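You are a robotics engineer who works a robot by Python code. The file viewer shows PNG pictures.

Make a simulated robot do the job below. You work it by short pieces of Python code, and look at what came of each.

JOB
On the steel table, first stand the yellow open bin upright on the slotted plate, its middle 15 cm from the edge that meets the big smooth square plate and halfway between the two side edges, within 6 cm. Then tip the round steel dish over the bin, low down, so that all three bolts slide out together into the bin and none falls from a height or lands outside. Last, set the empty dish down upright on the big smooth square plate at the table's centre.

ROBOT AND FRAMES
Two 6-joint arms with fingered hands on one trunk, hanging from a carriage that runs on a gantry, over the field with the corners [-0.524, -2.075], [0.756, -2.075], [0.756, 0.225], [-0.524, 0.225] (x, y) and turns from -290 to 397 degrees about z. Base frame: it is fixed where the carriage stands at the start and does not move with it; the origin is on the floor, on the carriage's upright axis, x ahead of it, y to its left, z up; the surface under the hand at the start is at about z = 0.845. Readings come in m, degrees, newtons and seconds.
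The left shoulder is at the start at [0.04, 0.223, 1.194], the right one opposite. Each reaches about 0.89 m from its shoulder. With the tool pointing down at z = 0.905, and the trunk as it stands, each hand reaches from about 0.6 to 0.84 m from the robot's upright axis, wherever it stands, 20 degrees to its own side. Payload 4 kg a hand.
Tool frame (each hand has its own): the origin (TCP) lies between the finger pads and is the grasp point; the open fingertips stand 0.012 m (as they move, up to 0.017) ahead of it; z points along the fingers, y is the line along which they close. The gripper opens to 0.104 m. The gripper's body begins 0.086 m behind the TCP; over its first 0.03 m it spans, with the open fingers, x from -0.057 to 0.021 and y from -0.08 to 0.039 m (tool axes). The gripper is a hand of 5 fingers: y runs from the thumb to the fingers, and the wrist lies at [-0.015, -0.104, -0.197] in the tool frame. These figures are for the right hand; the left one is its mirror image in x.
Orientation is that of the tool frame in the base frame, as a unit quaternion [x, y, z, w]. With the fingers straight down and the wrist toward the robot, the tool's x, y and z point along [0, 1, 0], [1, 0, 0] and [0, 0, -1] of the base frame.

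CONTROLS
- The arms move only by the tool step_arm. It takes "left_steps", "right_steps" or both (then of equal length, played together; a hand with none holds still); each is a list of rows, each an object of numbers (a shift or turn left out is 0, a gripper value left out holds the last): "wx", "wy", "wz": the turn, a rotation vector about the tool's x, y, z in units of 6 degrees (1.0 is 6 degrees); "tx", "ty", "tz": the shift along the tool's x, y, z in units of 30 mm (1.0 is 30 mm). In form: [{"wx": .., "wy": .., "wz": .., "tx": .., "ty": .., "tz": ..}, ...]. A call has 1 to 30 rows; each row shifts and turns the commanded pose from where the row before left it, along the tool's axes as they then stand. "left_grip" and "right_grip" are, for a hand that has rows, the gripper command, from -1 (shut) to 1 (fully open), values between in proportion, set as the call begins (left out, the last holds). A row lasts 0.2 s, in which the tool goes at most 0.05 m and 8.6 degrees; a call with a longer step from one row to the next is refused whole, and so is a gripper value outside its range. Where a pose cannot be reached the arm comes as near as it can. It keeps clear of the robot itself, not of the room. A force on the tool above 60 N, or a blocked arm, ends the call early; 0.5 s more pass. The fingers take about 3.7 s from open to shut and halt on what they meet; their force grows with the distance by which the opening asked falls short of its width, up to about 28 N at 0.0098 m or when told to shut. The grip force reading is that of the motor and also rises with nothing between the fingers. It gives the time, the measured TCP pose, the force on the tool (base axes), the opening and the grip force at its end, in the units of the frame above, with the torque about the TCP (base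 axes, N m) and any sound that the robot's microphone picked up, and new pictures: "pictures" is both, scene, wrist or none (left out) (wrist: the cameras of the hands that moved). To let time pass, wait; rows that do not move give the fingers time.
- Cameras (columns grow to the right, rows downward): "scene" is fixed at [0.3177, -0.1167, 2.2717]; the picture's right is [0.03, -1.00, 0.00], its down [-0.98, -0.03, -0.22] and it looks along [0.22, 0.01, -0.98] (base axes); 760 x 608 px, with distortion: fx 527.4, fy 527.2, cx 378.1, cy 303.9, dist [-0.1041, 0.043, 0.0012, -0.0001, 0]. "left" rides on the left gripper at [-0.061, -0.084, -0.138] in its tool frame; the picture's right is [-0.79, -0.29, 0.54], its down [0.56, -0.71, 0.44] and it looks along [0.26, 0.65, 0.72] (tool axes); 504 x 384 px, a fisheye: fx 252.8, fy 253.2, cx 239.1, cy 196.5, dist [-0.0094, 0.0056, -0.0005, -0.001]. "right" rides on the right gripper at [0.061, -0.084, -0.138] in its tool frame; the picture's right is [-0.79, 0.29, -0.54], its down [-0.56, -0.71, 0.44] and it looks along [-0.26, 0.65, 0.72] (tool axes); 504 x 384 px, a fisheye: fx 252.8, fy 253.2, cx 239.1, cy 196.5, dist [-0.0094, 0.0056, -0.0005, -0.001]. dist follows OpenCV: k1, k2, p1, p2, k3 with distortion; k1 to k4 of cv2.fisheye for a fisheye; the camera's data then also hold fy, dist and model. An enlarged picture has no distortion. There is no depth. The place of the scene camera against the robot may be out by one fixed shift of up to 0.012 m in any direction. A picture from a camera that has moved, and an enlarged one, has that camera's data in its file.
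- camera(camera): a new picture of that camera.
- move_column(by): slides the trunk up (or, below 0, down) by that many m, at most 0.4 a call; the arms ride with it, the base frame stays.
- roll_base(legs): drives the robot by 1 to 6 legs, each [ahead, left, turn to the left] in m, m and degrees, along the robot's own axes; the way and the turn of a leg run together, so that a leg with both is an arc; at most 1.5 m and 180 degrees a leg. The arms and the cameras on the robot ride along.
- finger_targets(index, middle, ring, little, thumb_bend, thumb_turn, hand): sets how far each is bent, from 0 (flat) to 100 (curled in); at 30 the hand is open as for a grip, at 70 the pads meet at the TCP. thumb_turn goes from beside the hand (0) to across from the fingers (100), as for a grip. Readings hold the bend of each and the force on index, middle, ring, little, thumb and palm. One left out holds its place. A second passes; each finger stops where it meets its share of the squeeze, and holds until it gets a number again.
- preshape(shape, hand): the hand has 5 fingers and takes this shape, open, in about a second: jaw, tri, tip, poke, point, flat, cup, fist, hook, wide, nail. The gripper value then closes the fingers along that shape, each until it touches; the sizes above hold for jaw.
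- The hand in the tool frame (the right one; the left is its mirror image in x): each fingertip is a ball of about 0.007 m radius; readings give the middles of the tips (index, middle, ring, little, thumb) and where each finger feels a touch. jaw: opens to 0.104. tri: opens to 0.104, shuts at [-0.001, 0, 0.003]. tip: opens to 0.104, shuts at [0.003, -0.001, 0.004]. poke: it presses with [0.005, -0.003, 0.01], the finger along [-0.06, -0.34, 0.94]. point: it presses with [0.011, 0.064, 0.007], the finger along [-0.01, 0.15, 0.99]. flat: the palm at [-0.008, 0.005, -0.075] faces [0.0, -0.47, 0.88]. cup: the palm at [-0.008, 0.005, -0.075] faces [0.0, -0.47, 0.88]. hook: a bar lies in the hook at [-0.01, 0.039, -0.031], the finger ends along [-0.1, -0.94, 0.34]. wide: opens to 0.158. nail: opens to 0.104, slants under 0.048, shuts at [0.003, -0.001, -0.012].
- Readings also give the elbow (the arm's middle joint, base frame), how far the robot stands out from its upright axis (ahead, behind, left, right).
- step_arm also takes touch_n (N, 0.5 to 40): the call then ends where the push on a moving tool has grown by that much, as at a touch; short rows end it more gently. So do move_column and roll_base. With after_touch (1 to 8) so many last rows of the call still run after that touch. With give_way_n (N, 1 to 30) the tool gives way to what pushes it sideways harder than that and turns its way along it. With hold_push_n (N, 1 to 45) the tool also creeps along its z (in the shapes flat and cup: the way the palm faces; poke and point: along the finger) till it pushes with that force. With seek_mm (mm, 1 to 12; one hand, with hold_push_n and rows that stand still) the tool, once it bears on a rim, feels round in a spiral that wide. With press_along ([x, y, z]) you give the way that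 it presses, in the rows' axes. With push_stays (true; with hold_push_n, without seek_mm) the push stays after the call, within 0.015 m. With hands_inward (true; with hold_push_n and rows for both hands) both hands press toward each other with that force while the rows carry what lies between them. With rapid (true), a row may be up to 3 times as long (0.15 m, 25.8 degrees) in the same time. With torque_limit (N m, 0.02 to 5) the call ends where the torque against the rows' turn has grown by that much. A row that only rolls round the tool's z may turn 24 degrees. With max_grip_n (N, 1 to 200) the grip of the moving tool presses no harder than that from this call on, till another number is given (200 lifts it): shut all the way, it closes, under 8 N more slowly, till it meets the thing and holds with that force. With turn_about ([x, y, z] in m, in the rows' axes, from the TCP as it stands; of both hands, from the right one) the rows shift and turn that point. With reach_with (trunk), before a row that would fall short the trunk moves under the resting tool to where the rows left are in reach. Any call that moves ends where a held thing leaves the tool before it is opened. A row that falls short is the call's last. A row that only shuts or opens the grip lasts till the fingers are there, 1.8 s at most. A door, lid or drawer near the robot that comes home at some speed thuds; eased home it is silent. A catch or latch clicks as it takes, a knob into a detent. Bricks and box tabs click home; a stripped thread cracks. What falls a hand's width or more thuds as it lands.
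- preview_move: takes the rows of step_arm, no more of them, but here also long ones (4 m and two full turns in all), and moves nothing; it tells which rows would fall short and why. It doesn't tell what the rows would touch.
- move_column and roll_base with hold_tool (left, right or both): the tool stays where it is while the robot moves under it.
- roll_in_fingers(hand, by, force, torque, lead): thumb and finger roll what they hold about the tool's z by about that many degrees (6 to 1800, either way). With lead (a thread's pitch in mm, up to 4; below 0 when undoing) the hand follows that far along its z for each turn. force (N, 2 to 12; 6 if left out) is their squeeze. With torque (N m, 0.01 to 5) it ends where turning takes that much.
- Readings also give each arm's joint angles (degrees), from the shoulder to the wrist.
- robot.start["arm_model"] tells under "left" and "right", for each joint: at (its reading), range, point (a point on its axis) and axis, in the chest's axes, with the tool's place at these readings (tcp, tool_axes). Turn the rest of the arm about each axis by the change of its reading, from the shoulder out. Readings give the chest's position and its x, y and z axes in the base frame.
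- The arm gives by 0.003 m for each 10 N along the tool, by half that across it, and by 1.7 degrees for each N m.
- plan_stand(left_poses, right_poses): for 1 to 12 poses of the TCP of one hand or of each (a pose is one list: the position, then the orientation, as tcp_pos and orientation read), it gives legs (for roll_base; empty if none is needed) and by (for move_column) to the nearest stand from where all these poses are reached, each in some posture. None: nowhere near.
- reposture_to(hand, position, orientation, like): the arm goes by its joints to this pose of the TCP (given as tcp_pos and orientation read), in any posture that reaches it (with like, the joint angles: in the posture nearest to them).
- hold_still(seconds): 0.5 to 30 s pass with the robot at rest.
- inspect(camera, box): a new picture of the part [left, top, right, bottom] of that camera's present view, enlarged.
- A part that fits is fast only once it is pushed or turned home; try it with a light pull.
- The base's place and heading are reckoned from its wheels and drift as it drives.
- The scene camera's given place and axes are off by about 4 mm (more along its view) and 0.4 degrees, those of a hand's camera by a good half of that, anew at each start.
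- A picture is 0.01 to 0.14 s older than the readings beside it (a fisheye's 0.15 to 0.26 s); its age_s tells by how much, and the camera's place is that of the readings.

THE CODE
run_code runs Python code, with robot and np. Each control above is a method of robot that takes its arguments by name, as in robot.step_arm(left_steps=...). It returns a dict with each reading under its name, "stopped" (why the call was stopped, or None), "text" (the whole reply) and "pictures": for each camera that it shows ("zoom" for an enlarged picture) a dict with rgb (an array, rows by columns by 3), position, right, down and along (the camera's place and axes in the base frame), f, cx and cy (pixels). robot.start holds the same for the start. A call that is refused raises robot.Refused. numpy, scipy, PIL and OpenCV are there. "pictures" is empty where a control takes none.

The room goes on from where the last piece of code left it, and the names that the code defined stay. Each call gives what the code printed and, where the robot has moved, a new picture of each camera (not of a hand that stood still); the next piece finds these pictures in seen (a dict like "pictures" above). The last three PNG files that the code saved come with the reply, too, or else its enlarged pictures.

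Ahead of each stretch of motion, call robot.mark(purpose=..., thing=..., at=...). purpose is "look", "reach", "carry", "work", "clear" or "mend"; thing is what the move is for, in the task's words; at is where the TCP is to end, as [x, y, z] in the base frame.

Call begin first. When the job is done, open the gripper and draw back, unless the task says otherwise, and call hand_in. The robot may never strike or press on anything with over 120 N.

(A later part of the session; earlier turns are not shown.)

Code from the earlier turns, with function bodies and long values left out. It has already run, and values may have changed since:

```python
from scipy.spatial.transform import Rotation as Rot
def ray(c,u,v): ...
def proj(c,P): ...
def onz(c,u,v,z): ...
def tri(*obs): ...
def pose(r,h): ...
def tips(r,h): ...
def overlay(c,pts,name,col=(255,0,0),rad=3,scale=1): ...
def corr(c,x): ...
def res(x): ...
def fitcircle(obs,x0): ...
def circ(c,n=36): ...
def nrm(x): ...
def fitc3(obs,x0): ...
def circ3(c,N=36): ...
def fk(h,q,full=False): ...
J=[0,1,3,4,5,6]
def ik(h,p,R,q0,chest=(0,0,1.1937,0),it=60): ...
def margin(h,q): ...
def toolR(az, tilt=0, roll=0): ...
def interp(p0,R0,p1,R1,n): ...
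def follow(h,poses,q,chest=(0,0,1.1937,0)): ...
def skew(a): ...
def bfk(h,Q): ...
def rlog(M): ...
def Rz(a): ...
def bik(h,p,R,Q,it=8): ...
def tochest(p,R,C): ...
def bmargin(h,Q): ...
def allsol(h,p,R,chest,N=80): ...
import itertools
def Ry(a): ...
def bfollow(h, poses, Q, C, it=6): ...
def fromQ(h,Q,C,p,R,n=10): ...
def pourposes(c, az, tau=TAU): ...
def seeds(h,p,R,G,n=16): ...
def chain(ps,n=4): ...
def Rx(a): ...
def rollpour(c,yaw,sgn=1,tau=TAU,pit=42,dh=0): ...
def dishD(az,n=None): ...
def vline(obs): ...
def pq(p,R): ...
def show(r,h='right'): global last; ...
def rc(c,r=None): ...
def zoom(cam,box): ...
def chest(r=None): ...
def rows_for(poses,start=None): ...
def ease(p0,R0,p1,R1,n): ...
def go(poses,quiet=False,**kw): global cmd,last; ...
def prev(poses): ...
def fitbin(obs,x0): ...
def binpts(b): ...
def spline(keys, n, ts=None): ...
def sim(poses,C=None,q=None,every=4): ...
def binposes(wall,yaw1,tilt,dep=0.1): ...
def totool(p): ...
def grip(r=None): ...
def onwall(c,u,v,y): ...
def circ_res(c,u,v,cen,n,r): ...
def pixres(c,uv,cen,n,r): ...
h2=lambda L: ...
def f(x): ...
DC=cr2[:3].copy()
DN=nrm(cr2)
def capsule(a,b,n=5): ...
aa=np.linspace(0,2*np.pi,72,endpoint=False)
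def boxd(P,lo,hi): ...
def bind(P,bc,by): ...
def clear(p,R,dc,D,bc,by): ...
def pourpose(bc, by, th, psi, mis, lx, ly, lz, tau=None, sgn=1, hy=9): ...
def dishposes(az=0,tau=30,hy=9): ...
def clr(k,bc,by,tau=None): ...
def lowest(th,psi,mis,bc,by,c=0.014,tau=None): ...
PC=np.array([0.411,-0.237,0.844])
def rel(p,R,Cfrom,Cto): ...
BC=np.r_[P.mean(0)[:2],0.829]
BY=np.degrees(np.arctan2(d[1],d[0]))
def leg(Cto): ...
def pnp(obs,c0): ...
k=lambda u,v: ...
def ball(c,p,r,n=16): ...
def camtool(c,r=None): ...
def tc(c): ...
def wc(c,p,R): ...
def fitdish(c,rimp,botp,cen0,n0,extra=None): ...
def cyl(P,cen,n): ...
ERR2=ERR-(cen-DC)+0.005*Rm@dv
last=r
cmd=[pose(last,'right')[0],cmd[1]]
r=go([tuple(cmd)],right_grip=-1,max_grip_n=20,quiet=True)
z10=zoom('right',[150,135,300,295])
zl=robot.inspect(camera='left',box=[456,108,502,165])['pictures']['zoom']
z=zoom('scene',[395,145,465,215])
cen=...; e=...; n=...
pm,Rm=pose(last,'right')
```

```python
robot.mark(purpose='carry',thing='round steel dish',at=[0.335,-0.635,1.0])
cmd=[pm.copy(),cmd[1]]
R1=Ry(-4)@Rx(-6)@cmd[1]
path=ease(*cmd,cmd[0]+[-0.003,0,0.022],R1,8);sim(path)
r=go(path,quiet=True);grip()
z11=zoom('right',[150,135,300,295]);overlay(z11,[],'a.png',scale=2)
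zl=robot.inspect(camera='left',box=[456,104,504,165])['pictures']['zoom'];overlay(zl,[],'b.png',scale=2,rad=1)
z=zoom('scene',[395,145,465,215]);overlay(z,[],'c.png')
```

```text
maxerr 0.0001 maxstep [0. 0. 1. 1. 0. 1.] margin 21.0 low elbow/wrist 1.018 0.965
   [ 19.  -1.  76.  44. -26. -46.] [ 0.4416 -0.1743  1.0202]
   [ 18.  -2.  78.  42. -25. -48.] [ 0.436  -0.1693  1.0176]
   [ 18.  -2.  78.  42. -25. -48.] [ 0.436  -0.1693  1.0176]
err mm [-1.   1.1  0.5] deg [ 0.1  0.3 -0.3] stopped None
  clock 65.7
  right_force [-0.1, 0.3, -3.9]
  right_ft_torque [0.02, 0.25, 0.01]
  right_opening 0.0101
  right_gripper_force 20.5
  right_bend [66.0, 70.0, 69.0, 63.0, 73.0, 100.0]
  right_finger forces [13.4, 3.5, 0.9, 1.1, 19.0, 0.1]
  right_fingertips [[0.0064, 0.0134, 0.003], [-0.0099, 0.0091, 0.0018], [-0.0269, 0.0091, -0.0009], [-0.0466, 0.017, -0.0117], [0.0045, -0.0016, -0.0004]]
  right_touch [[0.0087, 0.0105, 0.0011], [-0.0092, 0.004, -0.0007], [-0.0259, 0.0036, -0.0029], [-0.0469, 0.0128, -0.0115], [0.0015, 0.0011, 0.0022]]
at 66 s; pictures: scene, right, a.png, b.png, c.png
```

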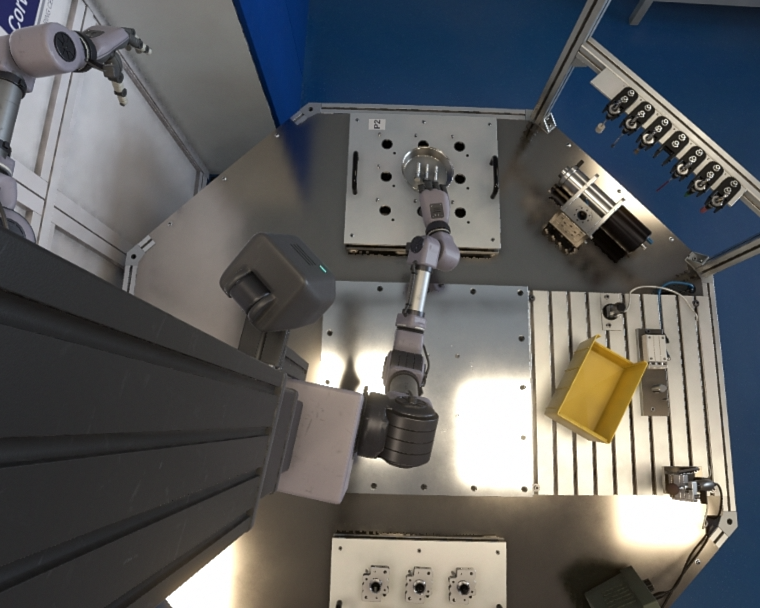

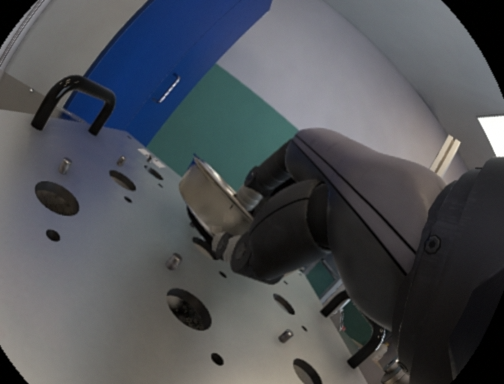

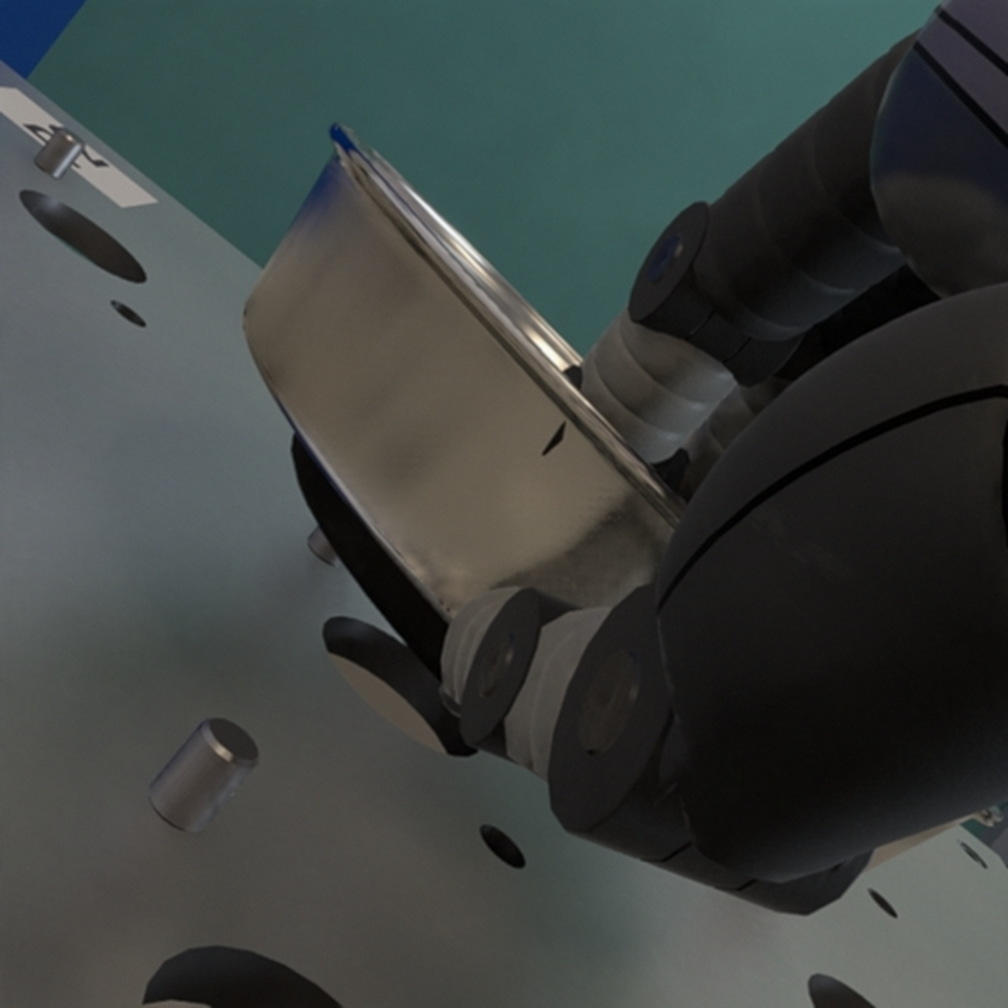

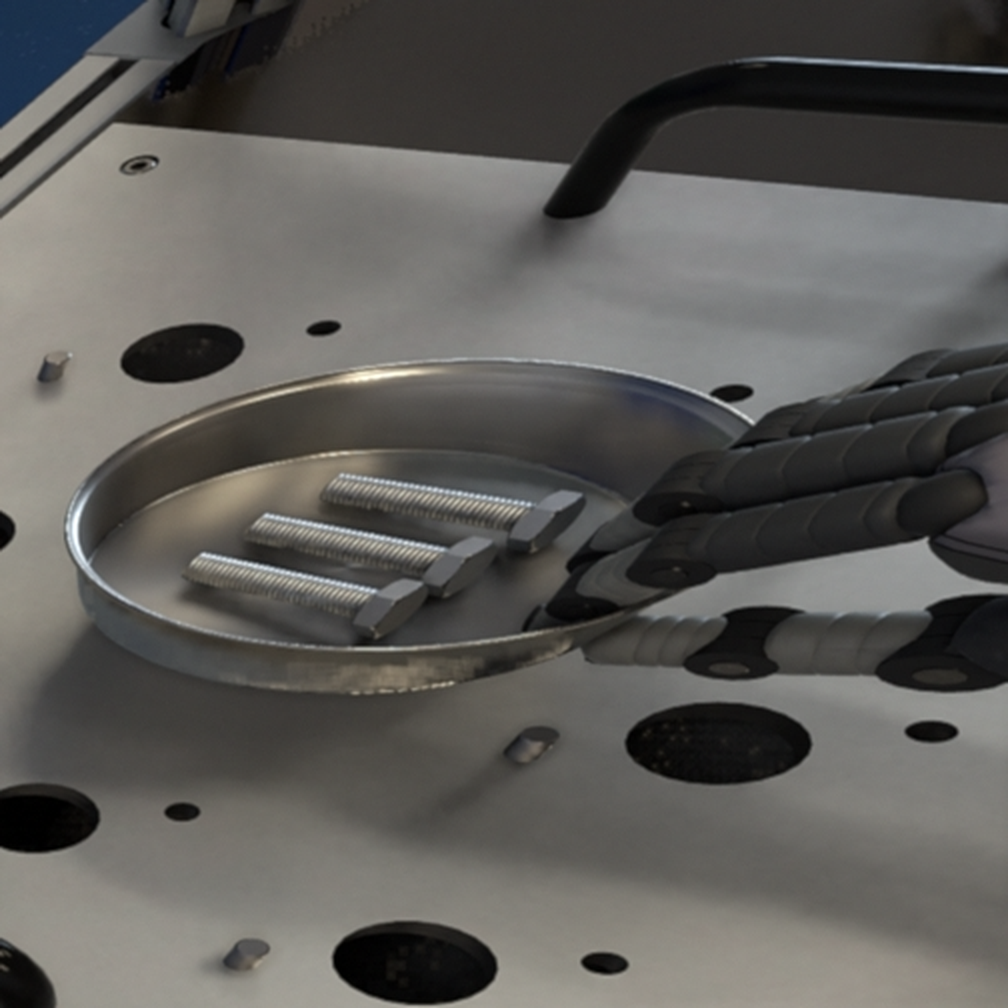

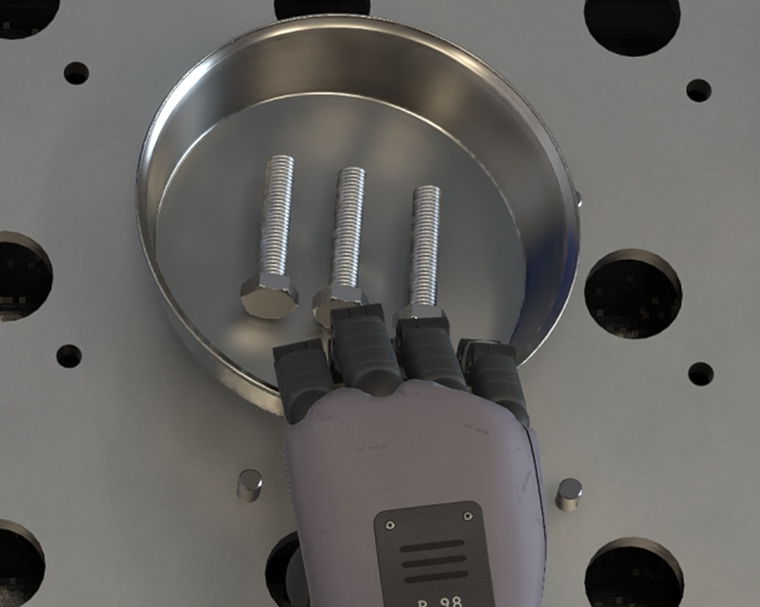

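```python
def totoolcam(c,p,R):
    d=dict(c);d['position']=R.T@(c['position']-p)
    for k_ in('right','down','along'):d[k_]=R.T@c[k_]
    return d
pm,Rm=pose(last,'right')
cen,n,e=fitdish(tc(z11),h2([(333,124),(360,175),(420,246),(500,336),(580,421),(670,516),(400,175),(480,254),(560,338)]),h2([(244,320),(270,392),(330,475),(390,550),(440,612)]),cen,n)
print(cen,n,e,'tau',np.degrees(np.arctan2(n[1],-n[2])))
print(cyl(np.array(last['right_fingertips']),cen,n));print(cyl(np.array(last['right_touch']),cen,n))
cw,nw=pm+Rm@cen+ERR2,Rm@n;print(cw,nw)
print(fitdish(z,[(345,14),(136,200),(581,232),(200,75),(500,75),(180,319),(250,377),(550,325)],[(325,93),(158,210),(210,132),(450,132),(520,225)],cw,nw))
pin=np.array([1.0475,-0.198,0.862]);print('pin depth now/start',cyl(pin,cw,nw),cyl(pin,DC,DN))
```

```text
[-0.0191  0.0643  0.0322] [-0.1733  0.6679 -0.7238] 1.3 tau 42.70030901997027
[[ 0.0615 -0.0173]
 [ 0.0615 -0.0165]
 [ 0.0637 -0.0116]
 [ 0.0699  0.005 ]
 [ 0.0732 -0.0245]]
[[ 0.0655 -0.0182]
 [ 0.0669 -0.0182]
 [ 0.069  -0.014 ]
 [ 0.073   0.0021]
 [ 0.0688 -0.0241]]
[ 1.0178 -0.2282  0.9124] [ 0.0499 -0.1161  0.992 ]
(array([ 1.0222, -0.2316,  0.8968]), array([ 0.0697, -0.0945,  0.9931]), np.float64(7.8))
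pin depth now/start [[ 0.0404 -0.052 ]] [[ 0.0383 -0.0437]]
at 66 s; pictures: none, as the robot has not moved
```

```python
def align(a,b):
    ax=np.cross(a,b);return Rot.from_rotvec(ax/np.linalg.norm(ax)*np.arctan2(np.linalg.norm(ax),a@b)).as_matrix()
cmd=[pm.copy(),cmd[1]]
R1=align(nw,np.array([-0.01,-0.01,1.]))@cmd[1]
path=spline([(cmd[0]+[-0.025,-0.008,0.011],align(nw,np.array([0.01,-0.05,1.]))@cmd[1]),(cmd[0]+[-0.08,-0.035,0.014],R1)],11);sim(path)
r=go(path,quiet=True);grip()
z12=zoom('right',[150,135,300,295])
def dishpts(cen,n):return np.r_[circ3(np.r_[cen,0.075,n[:2]/n[2]]),circ3(np.r_[cen-n*0.0295,0.0638,n[:2]/n[2]])]
overlay(tc(z12),dishpts(cen,n),'a.png',scale=2,rad=2)
```

```text
maxerr 0.0002 maxstep [2. 1. 3. 2. 0. 2.] margin 21.0 low elbow/wrist 0.995 0.978
   [ 13.  -2.  85.  40. -25. -49.] [ 0.4098 -0.1666  1.0077]
   [  7.   2.  94.  42. -26. -50.] [ 0.3675 -0.179   0.997 ]
   [  4.   4.  97.  43. -26. -49.] [ 0.3499 -0.1883  0.9947]
err mm [-1.   0.1  0.2] deg [-0.   0.  -0.3] stopped None
  clock 68.2
  right_force [-0.7, -0.2, -4.4]
  right_ft_torque [0.03, 0.27, 0.0]
  right_opening 0.0099
  right_gripper_force 20.0
  right_bend [67.0, 70.0, 69.0, 63.0, 73.0, 100.0]
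  right_finger forces [13.0, 5.0, 0.8, 1.2, 21.1, 0.0]
  right_fingertips [[0.0064, 0.0134, 0.003], [-0.0101, 0.0087, 0.0011], [-0.0265, 0.009, 0.0005], [-0.0465, 0.0165, -0.0114], [0.0056, -0.0017, 0.0005]]
  right_touch [[0.0097, 0.011, 0.0009], [-0.0102, 0.0038, -0.0008], [-0.0258, 0.0041, -0.0036], [-0.0472, 0.0116, -0.0096], [0.0021, 0.0005, 0.0025]]
at 68 s; pictures: scene, right, a.png
```

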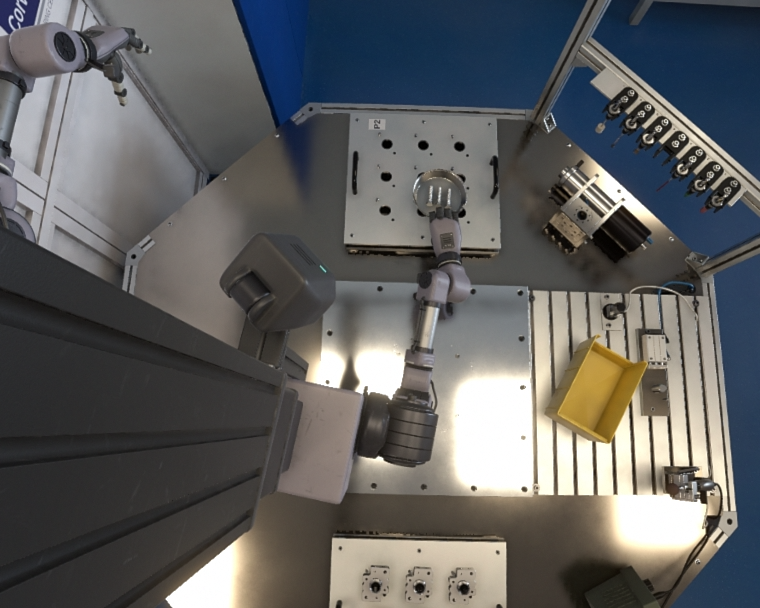

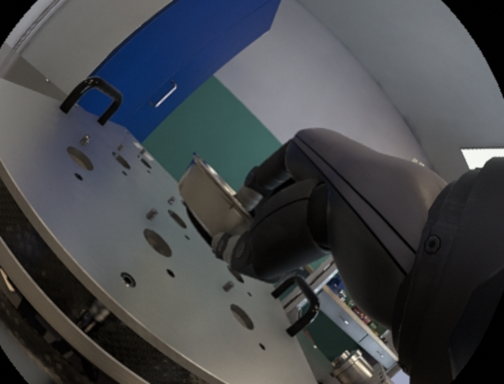

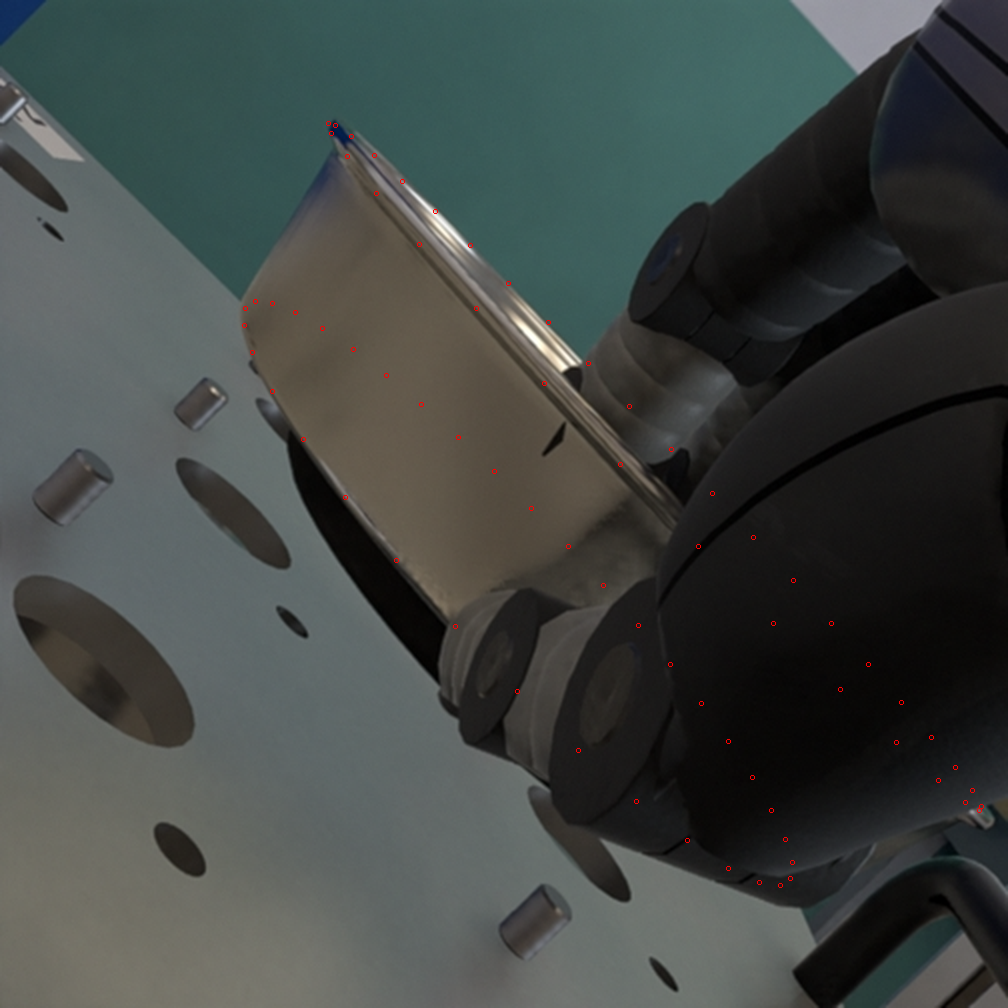

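```python
PIN=np.array([0.003,0.005,0.001])
def dframe(cen,n):
    u=cen-PIN;u=u-n*(u@n);u/=np.linalg.norm(u);return np.stack([u,np.cross(n,u),n],1)
cenL,nL=cen.copy(),n.copy();DtL=dframe(cenL,nL)
Dt0=dframe(np.array([-0.0144,0.0713,0.0188]),np.array([-0.0591,0.5216,-0.8511]))
SAG=Rot.from_matrix(Dt0@DtL.T).as_rotvec();print(np.degrees(SAG));SAG/=np.linalg.norm(SAG)
def inhand(sig):
    S_=Rot.from_rotvec(SAG*np.radians(sig)).as_matrix();return PIN+S_@(cenL-PIN),S_@DtL
DP=np.vstack([np.stack([r_*np.cos(aa),r_*np.sin(aa),0*aa-d_],1) for r_,d_ in((0.0752,0),(0.069,0.015),(0.0645,0.03),(0.046,0.042))])
def pp2(th,psi,mis,lx,ly,lz,sig=None,ih=None):
    if sig is None:sig=np.interp(th,[45,90,115],[0,10,16])
    ct,Dt=inhand(sig) if ih is None else ih
    D=Rz(BY+90-mis)[0]@Ry(th)@Rz(-psi)[0]
    lip=BC+Rz(BY)[0]@[lx,ly,lz];dc=lip-D@Rz(psi)[0]@[0.075,0,0]
    R=D@Dt.T;return dc-R@ct,R
def state(p,R,ih):
    ct,Dt=ih;D=R@Dt;dc=p+R@ct;g=D.T@[0,0,-1];l=np.r_[g[:2],0];l*=0.075/max(1e-9,np.linalg.norm(l));lip=(dc+D@l-BC)@Rz(BY)[0]
    return 'th %.0f psi %.0f mis %.0f lip %s clear %s'%(np.degrees(np.arccos(min(1,D[2,2]))),np.degrees(np.arctan2(g[1],g[0])),BY+90-np.degrees(np.arctan2(D[1,2],D[0,2])),lip.round(3),clear(p,R,dc,D,BC,BY))
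KEY=[(0,45,55,0.02,0.03,0.185),(20,45,50,0.02,0.03,0.16),(40,44,40,0.01,0.033,0.13),(58,43,22,0.0,0.037,0.088),(72,42,5,0.0,0.028,0.045),(90,42,-3,0.005,0.008,0.04),(105,40,-5,0.005,0.005,0.048),(115,38,-5,0.005,0.0,0.06)]
for k_ in KEY:
    p,R=pp2(*k_);a=R@[0,.6,.8];print(p,np.degrees([np.arctan2(a[1],a[0]),-np.arcsin(a[2])]).round())
    for f_ in (0.3,1,2):print('    ',state(p,R,inhand(f_*np.interp(k_[0],[45,90,115],[0,10,16]))))
pp=[pp2(*k_) for k_ in KEY]+[pp2(*KEY[-1],sig=28)]
qn=np.array(last['right_joint angles'])
G=np.array(list(itertools.product(np.arange(0.0,0.41,0.025),np.arange(-0.05,0.21,0.025),[1.335],[-20,-25,-30,-35,-40,-45])))
Q=np.tile(qn,(len(G),1))
i0,Q1,m0,s0,l0=bfollow('right',fromQ('right',Q,G,*pp[0],n=16),Q,G);C0=G[i0]
i1,Q2,m1,s1,l1=bfollow('right',chain(pp,4),Q1,C0);print(len(C0),len(i1))
def setpose(az,c=PC,sig=3):
    ct,Dt=inhand(sig);R=Rz(az)[0]@Dt.T;return c+[0,0,0.043]-R@ct,R
for az in (-15,0,15,30):
    ps,Rs=setpose(az)
    i2,Q3,m2,s2,l2=bfollow('right',chain([pp[0],(ps+[0,0,0.1],Rs),(ps,Rs)],12),Q1[i1],C0[i1]);print('az',az,len(i2))
    C=C0[i1][i2];m=np.min([m0[i1][i2],m1[i2],m2],0);s_=np.max([s0[i1][i2],s1[i2],s2],0)
    for k in np.argsort(s_/2-np.minimum(m,22)-np.minimum(Q2[i2][:,3],45)/2)[:4]:print('  ',C[k],m[k].round(),s_[k].round(),l2[k].round(2),Q1[i1][i2][k][J].round(),Q2[i2][k][J].round(),Q3[k][J].round())
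```

```text
[-11.4556  -3.8674  -5.8278]
[ 0.3106 -0.6256  0.9911] [-25.  10.]
     th 0 psi -175 mis 94 lip [-0.041 -0.013  0.185] clear (0.019, 0.023)
     th 0 psi -175 mis 94 lip [-0.041 -0.013  0.185] clear (0.019, 0.023)
     th 0 psi -175 mis 94 lip [-0.041 -0.013  0.185] clear (0.019, 0.023)
[ 0.3081 -0.6373  1.0112] [-23.  27.]
     th 20 psi 45 mis 50 lip [0.02 0.03 0.16] clear (0.022, 0.044)
     th 20 psi 45 mis 50 lip [0.02 0.03 0.16] clear (0.022, 0.044)
     th 20 psi 45 mis 50 lip [0.02 0.03 0.16] clear (0.022, 0.044)
[ 0.3133 -0.6491  1.0243] [-21.  43.]
     th 40 psi 44 mis 40 lip [0.01  0.033 0.13 ] clear (0.02, 0.056)
     th 40 psi 44 mis 40 lip [0.01  0.033 0.13 ] clear (0.02, 0.056)
     th 40 psi 44 mis 40 lip [0.01  0.033 0.13 ] clear (0.02, 0.056)
[ 0.3321 -0.6633  1.0149] [-22.  57.]
     th 59 psi 43 mis 24 lip [0.001 0.033 0.086] clear (0.015, 0.05)
     th 58 psi 43 mis 22 lip [0.    0.037 0.088] clear (0.018, 0.05)
     th 57 psi 44 mis 19 lip [-0.002  0.042  0.091] clear (0.018, 0.05)
[ 0.3532 -0.6773  0.9912] [-33.  62.]
     th 74 psi 42 mis 9 lip [0.003 0.021 0.043] clear (0.018, 0.042)
     th 72 psi 42 mis 5 lip [0.    0.028 0.045] clear (0.023, 0.042)
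     th 69 psi 42 mis -0 lip [-0.005  0.038  0.048] clear (0.021, 0.042)
[ 0.3694 -0.6713  0.9997] [-61.  56.]
     th 94 psi 44 mis 3 lip [ 0.009 -0.004  0.041] clear (0.025, 0.045)
     th 90 psi 42 mis -3 lip [0.005 0.008 0.04 ] clear (0.031, 0.045)
     th 85 psi 40 mis -11 lip [-0.003  0.025  0.041] clear (0.026, 0.045)
[ 0.3839 -0.6443  1.0105] [-77.  44.]
     th 110 psi 45 mis 3 lip [ 0.007 -0.011  0.053] clear (0.029, 0.028)
     th 105 psi 40 mis -5 lip [0.005 0.005 0.048] clear (0.029, 0.028)
     th 97 psi 34 mis -16 lip [-0.004  0.029  0.043] clear (0.012, 0.028)
[ 0.3928 -0.6277  1.0196] [-85.  35.]
     th 121 psi 46 mis 5 lip [ 0.005 -0.017  0.07 ] clear (0.031, 0.027)
     th 115 psi 38 mis -5 lip [0.005 0.    0.06 ] clear (0.028, 0.027)
     th 105 psi 29 mis -17 lip [-0.004  0.028  0.05 ] clear (0.001, 0.027)
445 338
az -15 114
   [  0.      0.1     1.335 -25.   ] 12.0 8.0 0.95 [ -1.  43.  91.  41. -11.  -8.] [ 43.   4.  41. -61. -62. -67.] [-21.  -4. 116.  51. -31. -66.]
   [  0.075   0.125   1.335 -35.   ] 10.0 7.0 0.95 [  8.  41.  89.  74. -21. -43.] [ 41.  -1.  45. -62. -57. -73.] [-23.   1. 118.  62. -38. -73.]
   [  0.05    0.125   1.335 -30.   ] 10.0 8.0 0.95 [  3.  46.  90.  68. -14. -33.] [ 41.   3.  45. -60. -59. -71.] [-23.   2. 118.  59. -33. -68.]
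   [  0.1     0.125   1.335 -40.   ] 9.0 7.0 0.95 [ 13.  37.  87.  76. -27. -50.] [ 41.  -4.  45. -64. -55. -74.] [-22.  -0. 118.  64. -43. -76.]
az 0 209
   [  0.25    0.2     1.335 -45.   ] 20.0 10.0 0.95 [ 21.  48.  63. 116. -42. -84.] [ 34.   6.  58. -47. -49. -88.] [-19.  41. 104. 119. -49. -99.]
   [  0.175   0.175   1.335 -45.   ] 20.0 10.0 0.95 [ 22.  40.  73.  97. -36. -71.] [ 40.  -1.  46. -59. -49. -80.] [-13.  25. 107.  96. -54. -86.]
   [  0.2     0.175   1.335 -45.   ] 19.0 10.0 0.95 [ 19.  43.  73. 103. -36. -74.] [ 36.   0.  53. -55. -50. -84.] [-16.  30. 108. 102. -51. -89.]
   [  0.225   0.175   1.335 -45.   ] 19.0 10.0 0.95 [ 16.  47.  73. 110. -36. -77.] [ 33.   2.  59. -51. -51. -87.] [-19.  35. 108. 109. -49. -93.]
az 15 274
   [  0.075   0.125   1.335 -35.   ] 22.0 7.0 0.95 [  8.  41.  89.  74. -21. -43.] [ 41.  -1.  45. -62. -57. -73.] [ -5.  20. 101.  93. -62. -86.]
   [  0.05    0.125   1.335 -30.   ] 26.0 7.0 0.95 [  3.  46.  90.  68. -14. -33.] [ 41.   3.  45. -60. -59. -71.] [ -7.  24. 101.  96. -56. -86.]
   [  0.05    0.1     1.335 -30.   ] 22.0 7.0 0.95 [ -1.  44.  95.  54. -13. -20.] [ 37.   1.  51. -60. -62. -73.] [ -9.  21. 104.  92. -56. -84.]
   [  0.      0.075   1.335 -25.   ] 22.0 8.0 0.95 [ -3.  41.  95.  27. -10.   4.] [ 40.   2.  47. -61. -65. -69.] [ -9.  17. 105.  86. -53. -81.]
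az 30 294
   [  0.125   0.15    1.335 -40.   ] 22.0 9.0 0.95 [ 14.  41.  82.  89. -27. -59.] [ 40.  -1.  47. -60. -54. -76.] [ 10.  21.  82.  98. -87. -95.]
   [  0.075   0.125   1.335 -35.   ] 22.0 10.0 0.95 [  8.  41.  89.  74. -21. -43.] [ 41.  -1.  45. -62. -57. -73.] [  8.  20.  86.  97. -81. -93.]
   [  0.225   0.175   1.335 -45.   ] 22.0 10.0 0.95 [ 16.  47.  73. 110. -36. -77.] [ 33.   2.  59. -51. -51. -87.] [   7.   28.   81.  105.  -93. -100.]
   [  0.2     0.175   1.335 -45.   ] 22.0 10.0 0.95 [ 19.  43.  73. 103. -36. -74.] [ 36.   0.  53. -55. -50. -84.] [ 10.  25.  80. 102. -93. -99.]
at 68 s; pictures: none, as the robot has not moved
```

```python
Cs=np.array([0.10,0.13,1.335,-37.]);print(leg(Cs))
robot.mark(purpose='carry',thing='round steel dish',at=pp[0][0].tolist())
r=robot.roll_base(legs=[leg(Cs)]);show(r);cmd=list(pose(r,'right'))
z12=zoom('right',[150,135,300,295]);overlay(tc(z12),dishpts(cenL,nL),'a.png',scale=2,rad=2)
pm,Rm=pose(last,'right')
z13=zoom('scene',[470,305,570,405]);overlay(z13,np.r_[dishpts(pm+Rm@cenL,Rm@nL)[:36],tips(last,'right')],'b.png',rad=2)
```

```text
[-0.2091476986850731, -0.02275150337660643, -27.2]
stopped None
clock 70.6
right_tcp_pos [0.4457, -0.4112, 0.9089]
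right_orientation [0.734, 0.564, 0.152, 0.346]
right_force [-0.6, -0.5, -3.3]
right_ft_torque [0.17, 0.28, -0.03]
right_opening 0.0089
right_gripper_force 19.9
right_bend [67.0, 70.0, 69.0, 63.0, 73.0, 100.0]
right_finger forces [13.5, 5.6, 1.3, 0.9, 22.3, 0.0]
right_fingertips [[0.007, 0.0125, 0.0036], [-0.01, 0.0081, 0.0007], [-0.0265, 0.009, 0.0005], [-0.0465, 0.0165, -0.0114], [0.0044, -0.0032, 0.0007]]
right_joint angles [3.6, 3.4, 0.0, 97.1, 42.2, -25.5, -48.3]
right_elbow [0.0184, -0.1203, 0.9939]
chest position [0.0917, 0.1314, 1.3349]
robot x, y, heading [0.0954, 0.1319, -36.6]
** right_touch [[0.0085, 0.0084, 0.0008], [-0.0106, 0.0044, -0.0017], [-0.0261, 0.0041, -0.0023], [-0.0461, 0.0117, -0.0086], [0.0017, -0.0003, 0.0033]]
at 71 s; pictures: scene, right, left, a.png, b.png
```

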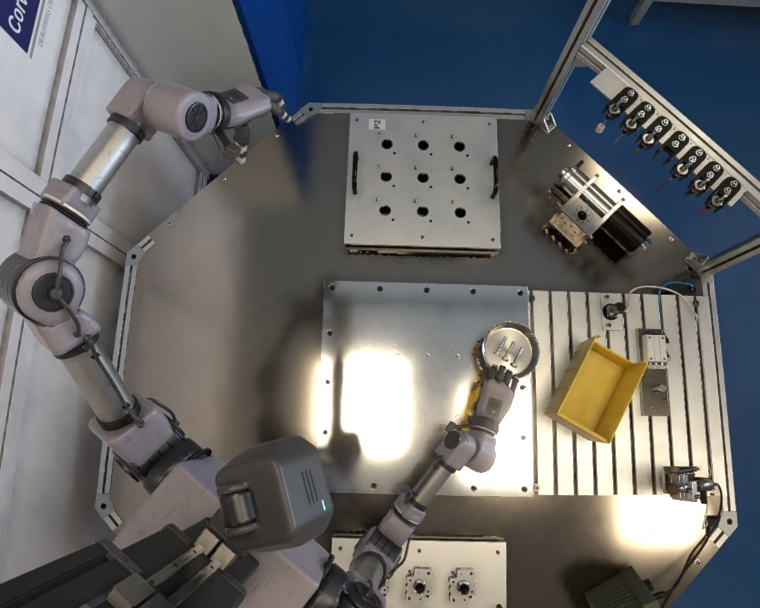

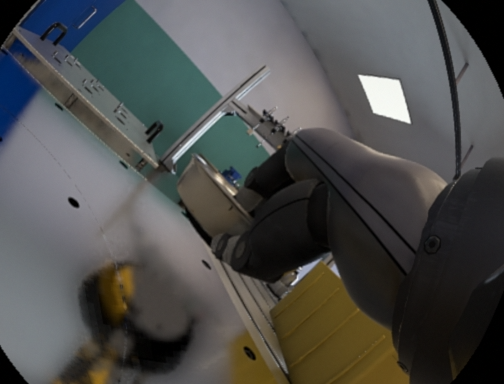

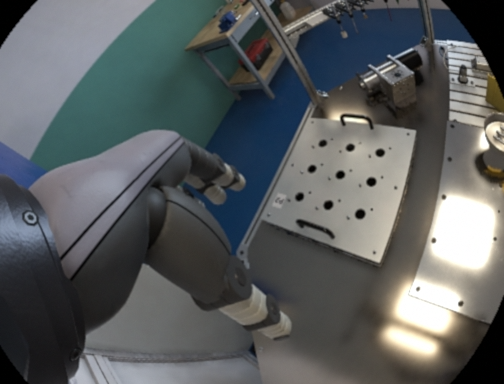

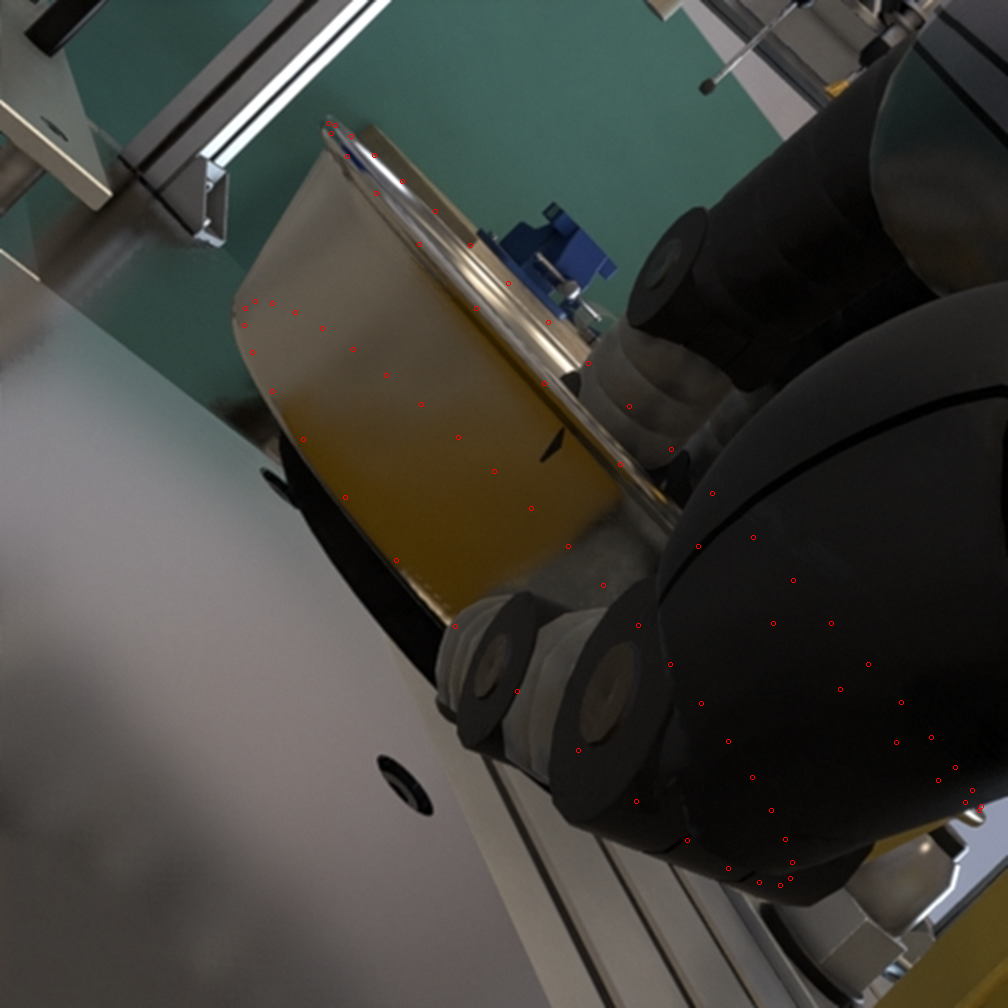

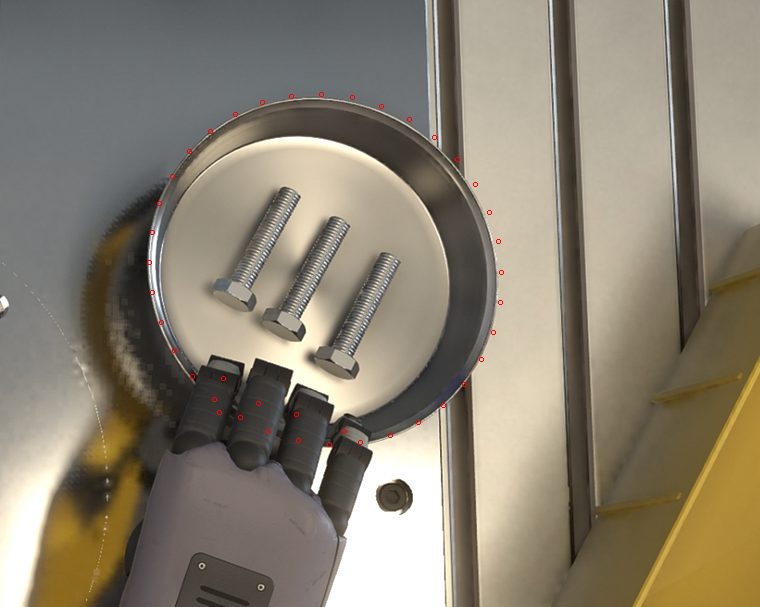

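```python
cenL,nL,e=fitdish(tc(z12),h2([(326,116),(352,168),(412,241),(496,336),(578,424),(668,519),(400,171),(480,248),(560,332)]),h2([(233,318),(260,392),(322,478),(385,553),(436,615)]),cenL,nL);print(cenL,nL,e);DtL=dframe(cenL,nL)
pA,RA=pp2(0,45,55,0.03,0.10,0.195);pB,RB=pp2(18,45,50,0.02,0.03,0.165)
path=spline([(cmd[0]+[-0.045,-0.06,0.08],interp(*cmd,pA,RA,2)[0][1]),(pA,RA),(pB,RB)],22)
for p,R in path[1::2]:print(state(p,R,inhand(0)))
sim(path);t=robot.preview_move(right_steps=rows_for(path))['text'];print(t)
assert 'every row' in t and min(min(clear(p,R,p+R@cenL,R@DtL,BC,BY)) for p,R in path)>0.014
r=go(path,quiet=True);grip()
def look(ih=None):
    global zh_,zs_,pm,Rm
    pm,Rm=pose(last,'right');ct,Dt=ih or inhand(0)
    zh_=zoom('right',[135,115,305,295]);overlay(tc(zh_),dishpts(ct,Dt[:,2]),'a.png',scale=2,rad=2)
    zs_=zoom('scene',[535,320,670,455]);overlay(zs_,pm+(ct+DP[:72:2]@Dt.T)@Rm.T,'b.png',rad=2,scale=1.4)
look()
```

```text
[-0.0169  0.0628  0.0296] [-0.1687  0.6634 -0.729 ] 1.6
th 1 psi -161 mis -104 lip [-0.104  0.222  0.115] clear (0.089, 0.118)
th 1 psi -161 mis -104 lip [-0.109  0.202  0.145] clear (0.071, 0.105)
th 1 psi -160 mis -103 lip [-0.112  0.176  0.171] clear (0.055, 0.096)
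th 1 psi -160 mis -103 lip [-0.113  0.148  0.184] clear (0.037, 0.076)
th 0 psi -144 mis -118 lip [-0.104  0.094  0.189] clear (0.021, 0.054)
th 0 psi -123 mis 222 lip [-0.084  0.035  0.192] clear (0.023, 0.035)
th 0 psi 67 mis 33 lip [0.009 0.119 0.195] clear (0.026, 0.033)
th 3 psi 50 mis 50 lip [0.026 0.078 0.193] clear (0.025, 0.036)
th 8 psi 47 mis 51 lip [0.026 0.054 0.183] clear (0.03, 0.039)
th 15 psi 45 mis 50 lip [0.022 0.036 0.17 ] clear (0.028, 0.042)
th 18 psi 45 mis 50 lip [0.02  0.03  0.165] clear (0.024, 0.043)
maxerr 0.0001 maxstep [2. 3. 2. 3. 4. 4.] margin 26.0 low elbow/wrist 0.994 0.984
   [  3.   7. 103.  36. -29. -37.] [ 0.0047 -0.1345  0.9955]
   [  4.  16. 106.  34. -31. -26.] [-0.0228 -0.1792  1.007 ]
   [  7.  26. 100.  42. -27. -24.] [-0.0477 -0.2335  1.0322]
   [ 10.  35.  94.  54. -27. -30.] [-0.0631 -0.2754  1.0613]
   [ 17.  40.  89.  58. -41. -38.] [-0.056  -0.3102  1.0897]
   [ 18.  40.  88.  58. -44. -40.] [-0.0522 -0.3152  1.0939]
every row is in reach
right fingertips at the last pose, as now bent (base frame): [[0.325, -0.636, 1.012], [0.316, -0.65, 1.018], [0.312, -0.665, 1.024], [0.311, -0.68, 1.044], [0.31, -0.636, 1.009]]
err mm [ 1.3 -0.2  1.8] deg [-0.1  0.2 -0.1] stopped None
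  clock 76.2
  right_force [0.7, -0.6, -4.1]
  right_ft_torque [0.12, 0.27, 0.04]
  right_opening 0.01
  right_gripper_force 19.9
  right_bend [68.0, 70.0, 67.0, 62.0, 73.0, 100.0]
  right_finger forces [11.4, 7.6, 2.0, 0.6, 22.0, 0.1]
  right_fingertips [[0.007, 0.0125, 0.0036], [-0.0098, 0.0094, 0.0009], [-0.0277, 0.0104, 0.0013], [-0.0466, 0.0176, -0.0113], [0.0044, -0.0032, 0.0007]]
  right_touch [[0.0075, 0.0077, 0.0006], [-0.0104, 0.0054, -0.0014], [-0.0267, 0.0055, -0.0027], [-0.0466, 0.0154, -0.0086], [0.0032, 0.0007, 0.0028]]
at 76 s; pictures: scene, right, a.png, b.png
```

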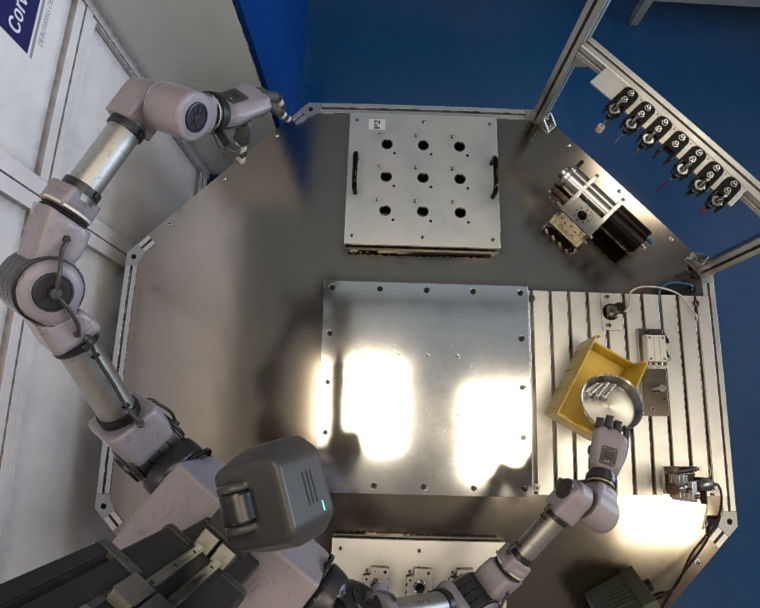

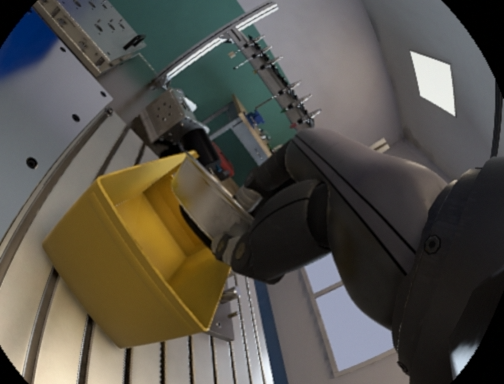

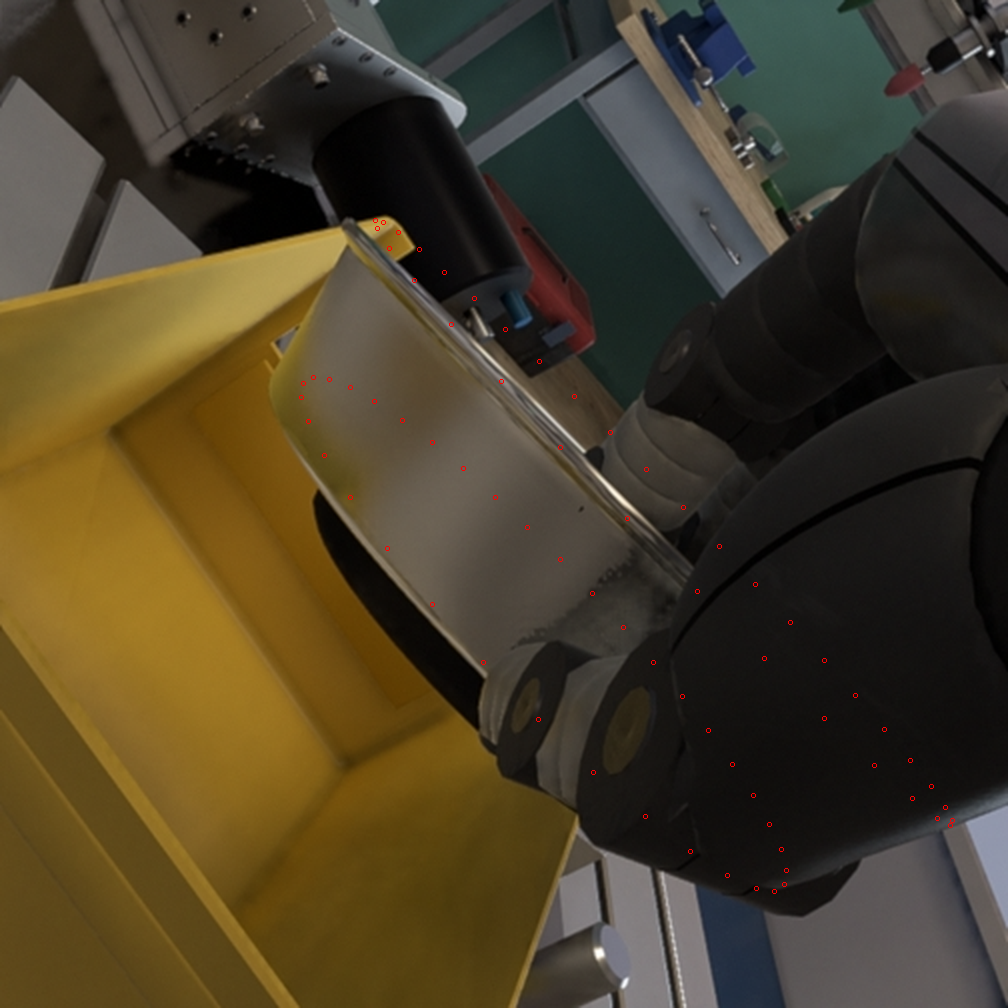

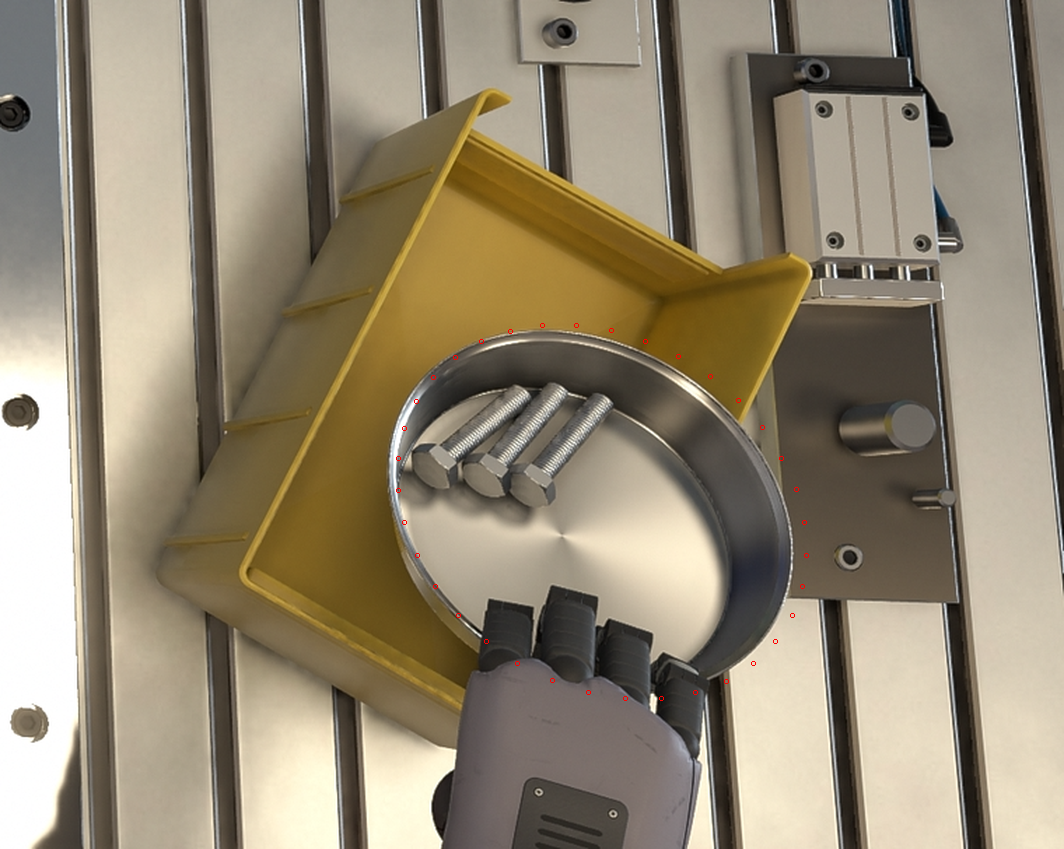

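```python
cenL,nL,e=fitdish(tc(zh_),h2([(346,221),(390,264),(450,327),(520,398),(590,472),(680,572)]),h2([(268,392),(290,446),(340,516),(400,586),(480,672)]),cenL,nL);print(cenL,nL,e);DtL=dframe(cenL,nL)
print(cyl(np.array(last['right_fingertips']),cenL,nL))
print(state(pm,Rm,inhand(0)))
overlay(zs_,pm+(cenL+DP[:72:2]@DtL.T)@Rm.T,'c.png',rad=2)
path=spline([pp2(38,42,40,0.012,0.030,0.136,sig=0),pp2(58,42,22,0.002,0.034,0.092,sig=2)],14)
for s_,(p,R) in zip(np.linspace(0,1,14)[1::2],path[1::2]):print(state(p,R,inhand(2*s_)),state(p,R,inhand(8*s_))[-22:])
sim(path);t=robot.preview_move(right_steps=rows_for(path))['text'];print(t)
```

```text
[-0.0128  0.0564  0.0296] [-0.1896  0.7175 -0.6703] 0.8
[[ 0.0518 -0.0178]
 [ 0.0531 -0.015 ]
 [ 0.0549 -0.0112]
 [ 0.0654  0.006 ]
 [ 0.0631 -0.0266]]
th 22 psi 35 mis 59 lip [0.02  0.022 0.158] clear (0.021, 0.045)
th 24 psi 37 mis 55 lip [0.018 0.024 0.155] clear (0.021, 0.046) ] clear (0.021, 0.046)
th 30 psi 41 mis 47 lip [0.015 0.029 0.149] clear (0.022, 0.052) ] clear (0.024, 0.052)
th 36 psi 42 mis 40 lip [0.012 0.031 0.139] clear (0.021, 0.057) ] clear (0.025, 0.057)
th 43 psi 43 mis 34 lip [0.008 0.033 0.127] clear (0.02, 0.057) ] clear (0.021, 0.057)
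th 50 psi 43 mis 29 lip [0.006 0.033 0.112] clear (0.018, 0.057) 6] clear (0.02, 0.057)
th 56 psi 42 mis 24 lip [0.003 0.034 0.098] clear (0.017, 0.056) ] clear (0.022, 0.056)
th 58 psi 42 mis 22 lip [0.002 0.034 0.092] clear (0.018, 0.055) ] clear (0.021, 0.055)
maxerr 0.0001 maxstep [3. 2. 3. 3. 4. 4.] margin 37.0 low elbow/wrist 1.095 1.143
   [ 26.  39.  83.  58. -55. -51.] [-0.0217 -0.3293  1.1054]
   [ 36.  34.  74.  51. -69. -67.] [ 0.033  -0.3403  1.1221]
   [ 45.  28.  64.  41. -77. -83.] [ 0.0855 -0.3409  1.1405]
   [ 46.  27.  63.  39. -78. -86.] [ 0.094  -0.3399  1.1435]
every row is in reach
right fingertips at the last pose, as now bent (base frame): [[0.348, -0.663, 1.006], [0.353, -0.676, 1.017], [0.362, -0.688, 1.025], [0.377, -0.692, 1.044], [0.336, -0.67, 1.012]]
at 76 s; pictures: scene, c.png
```

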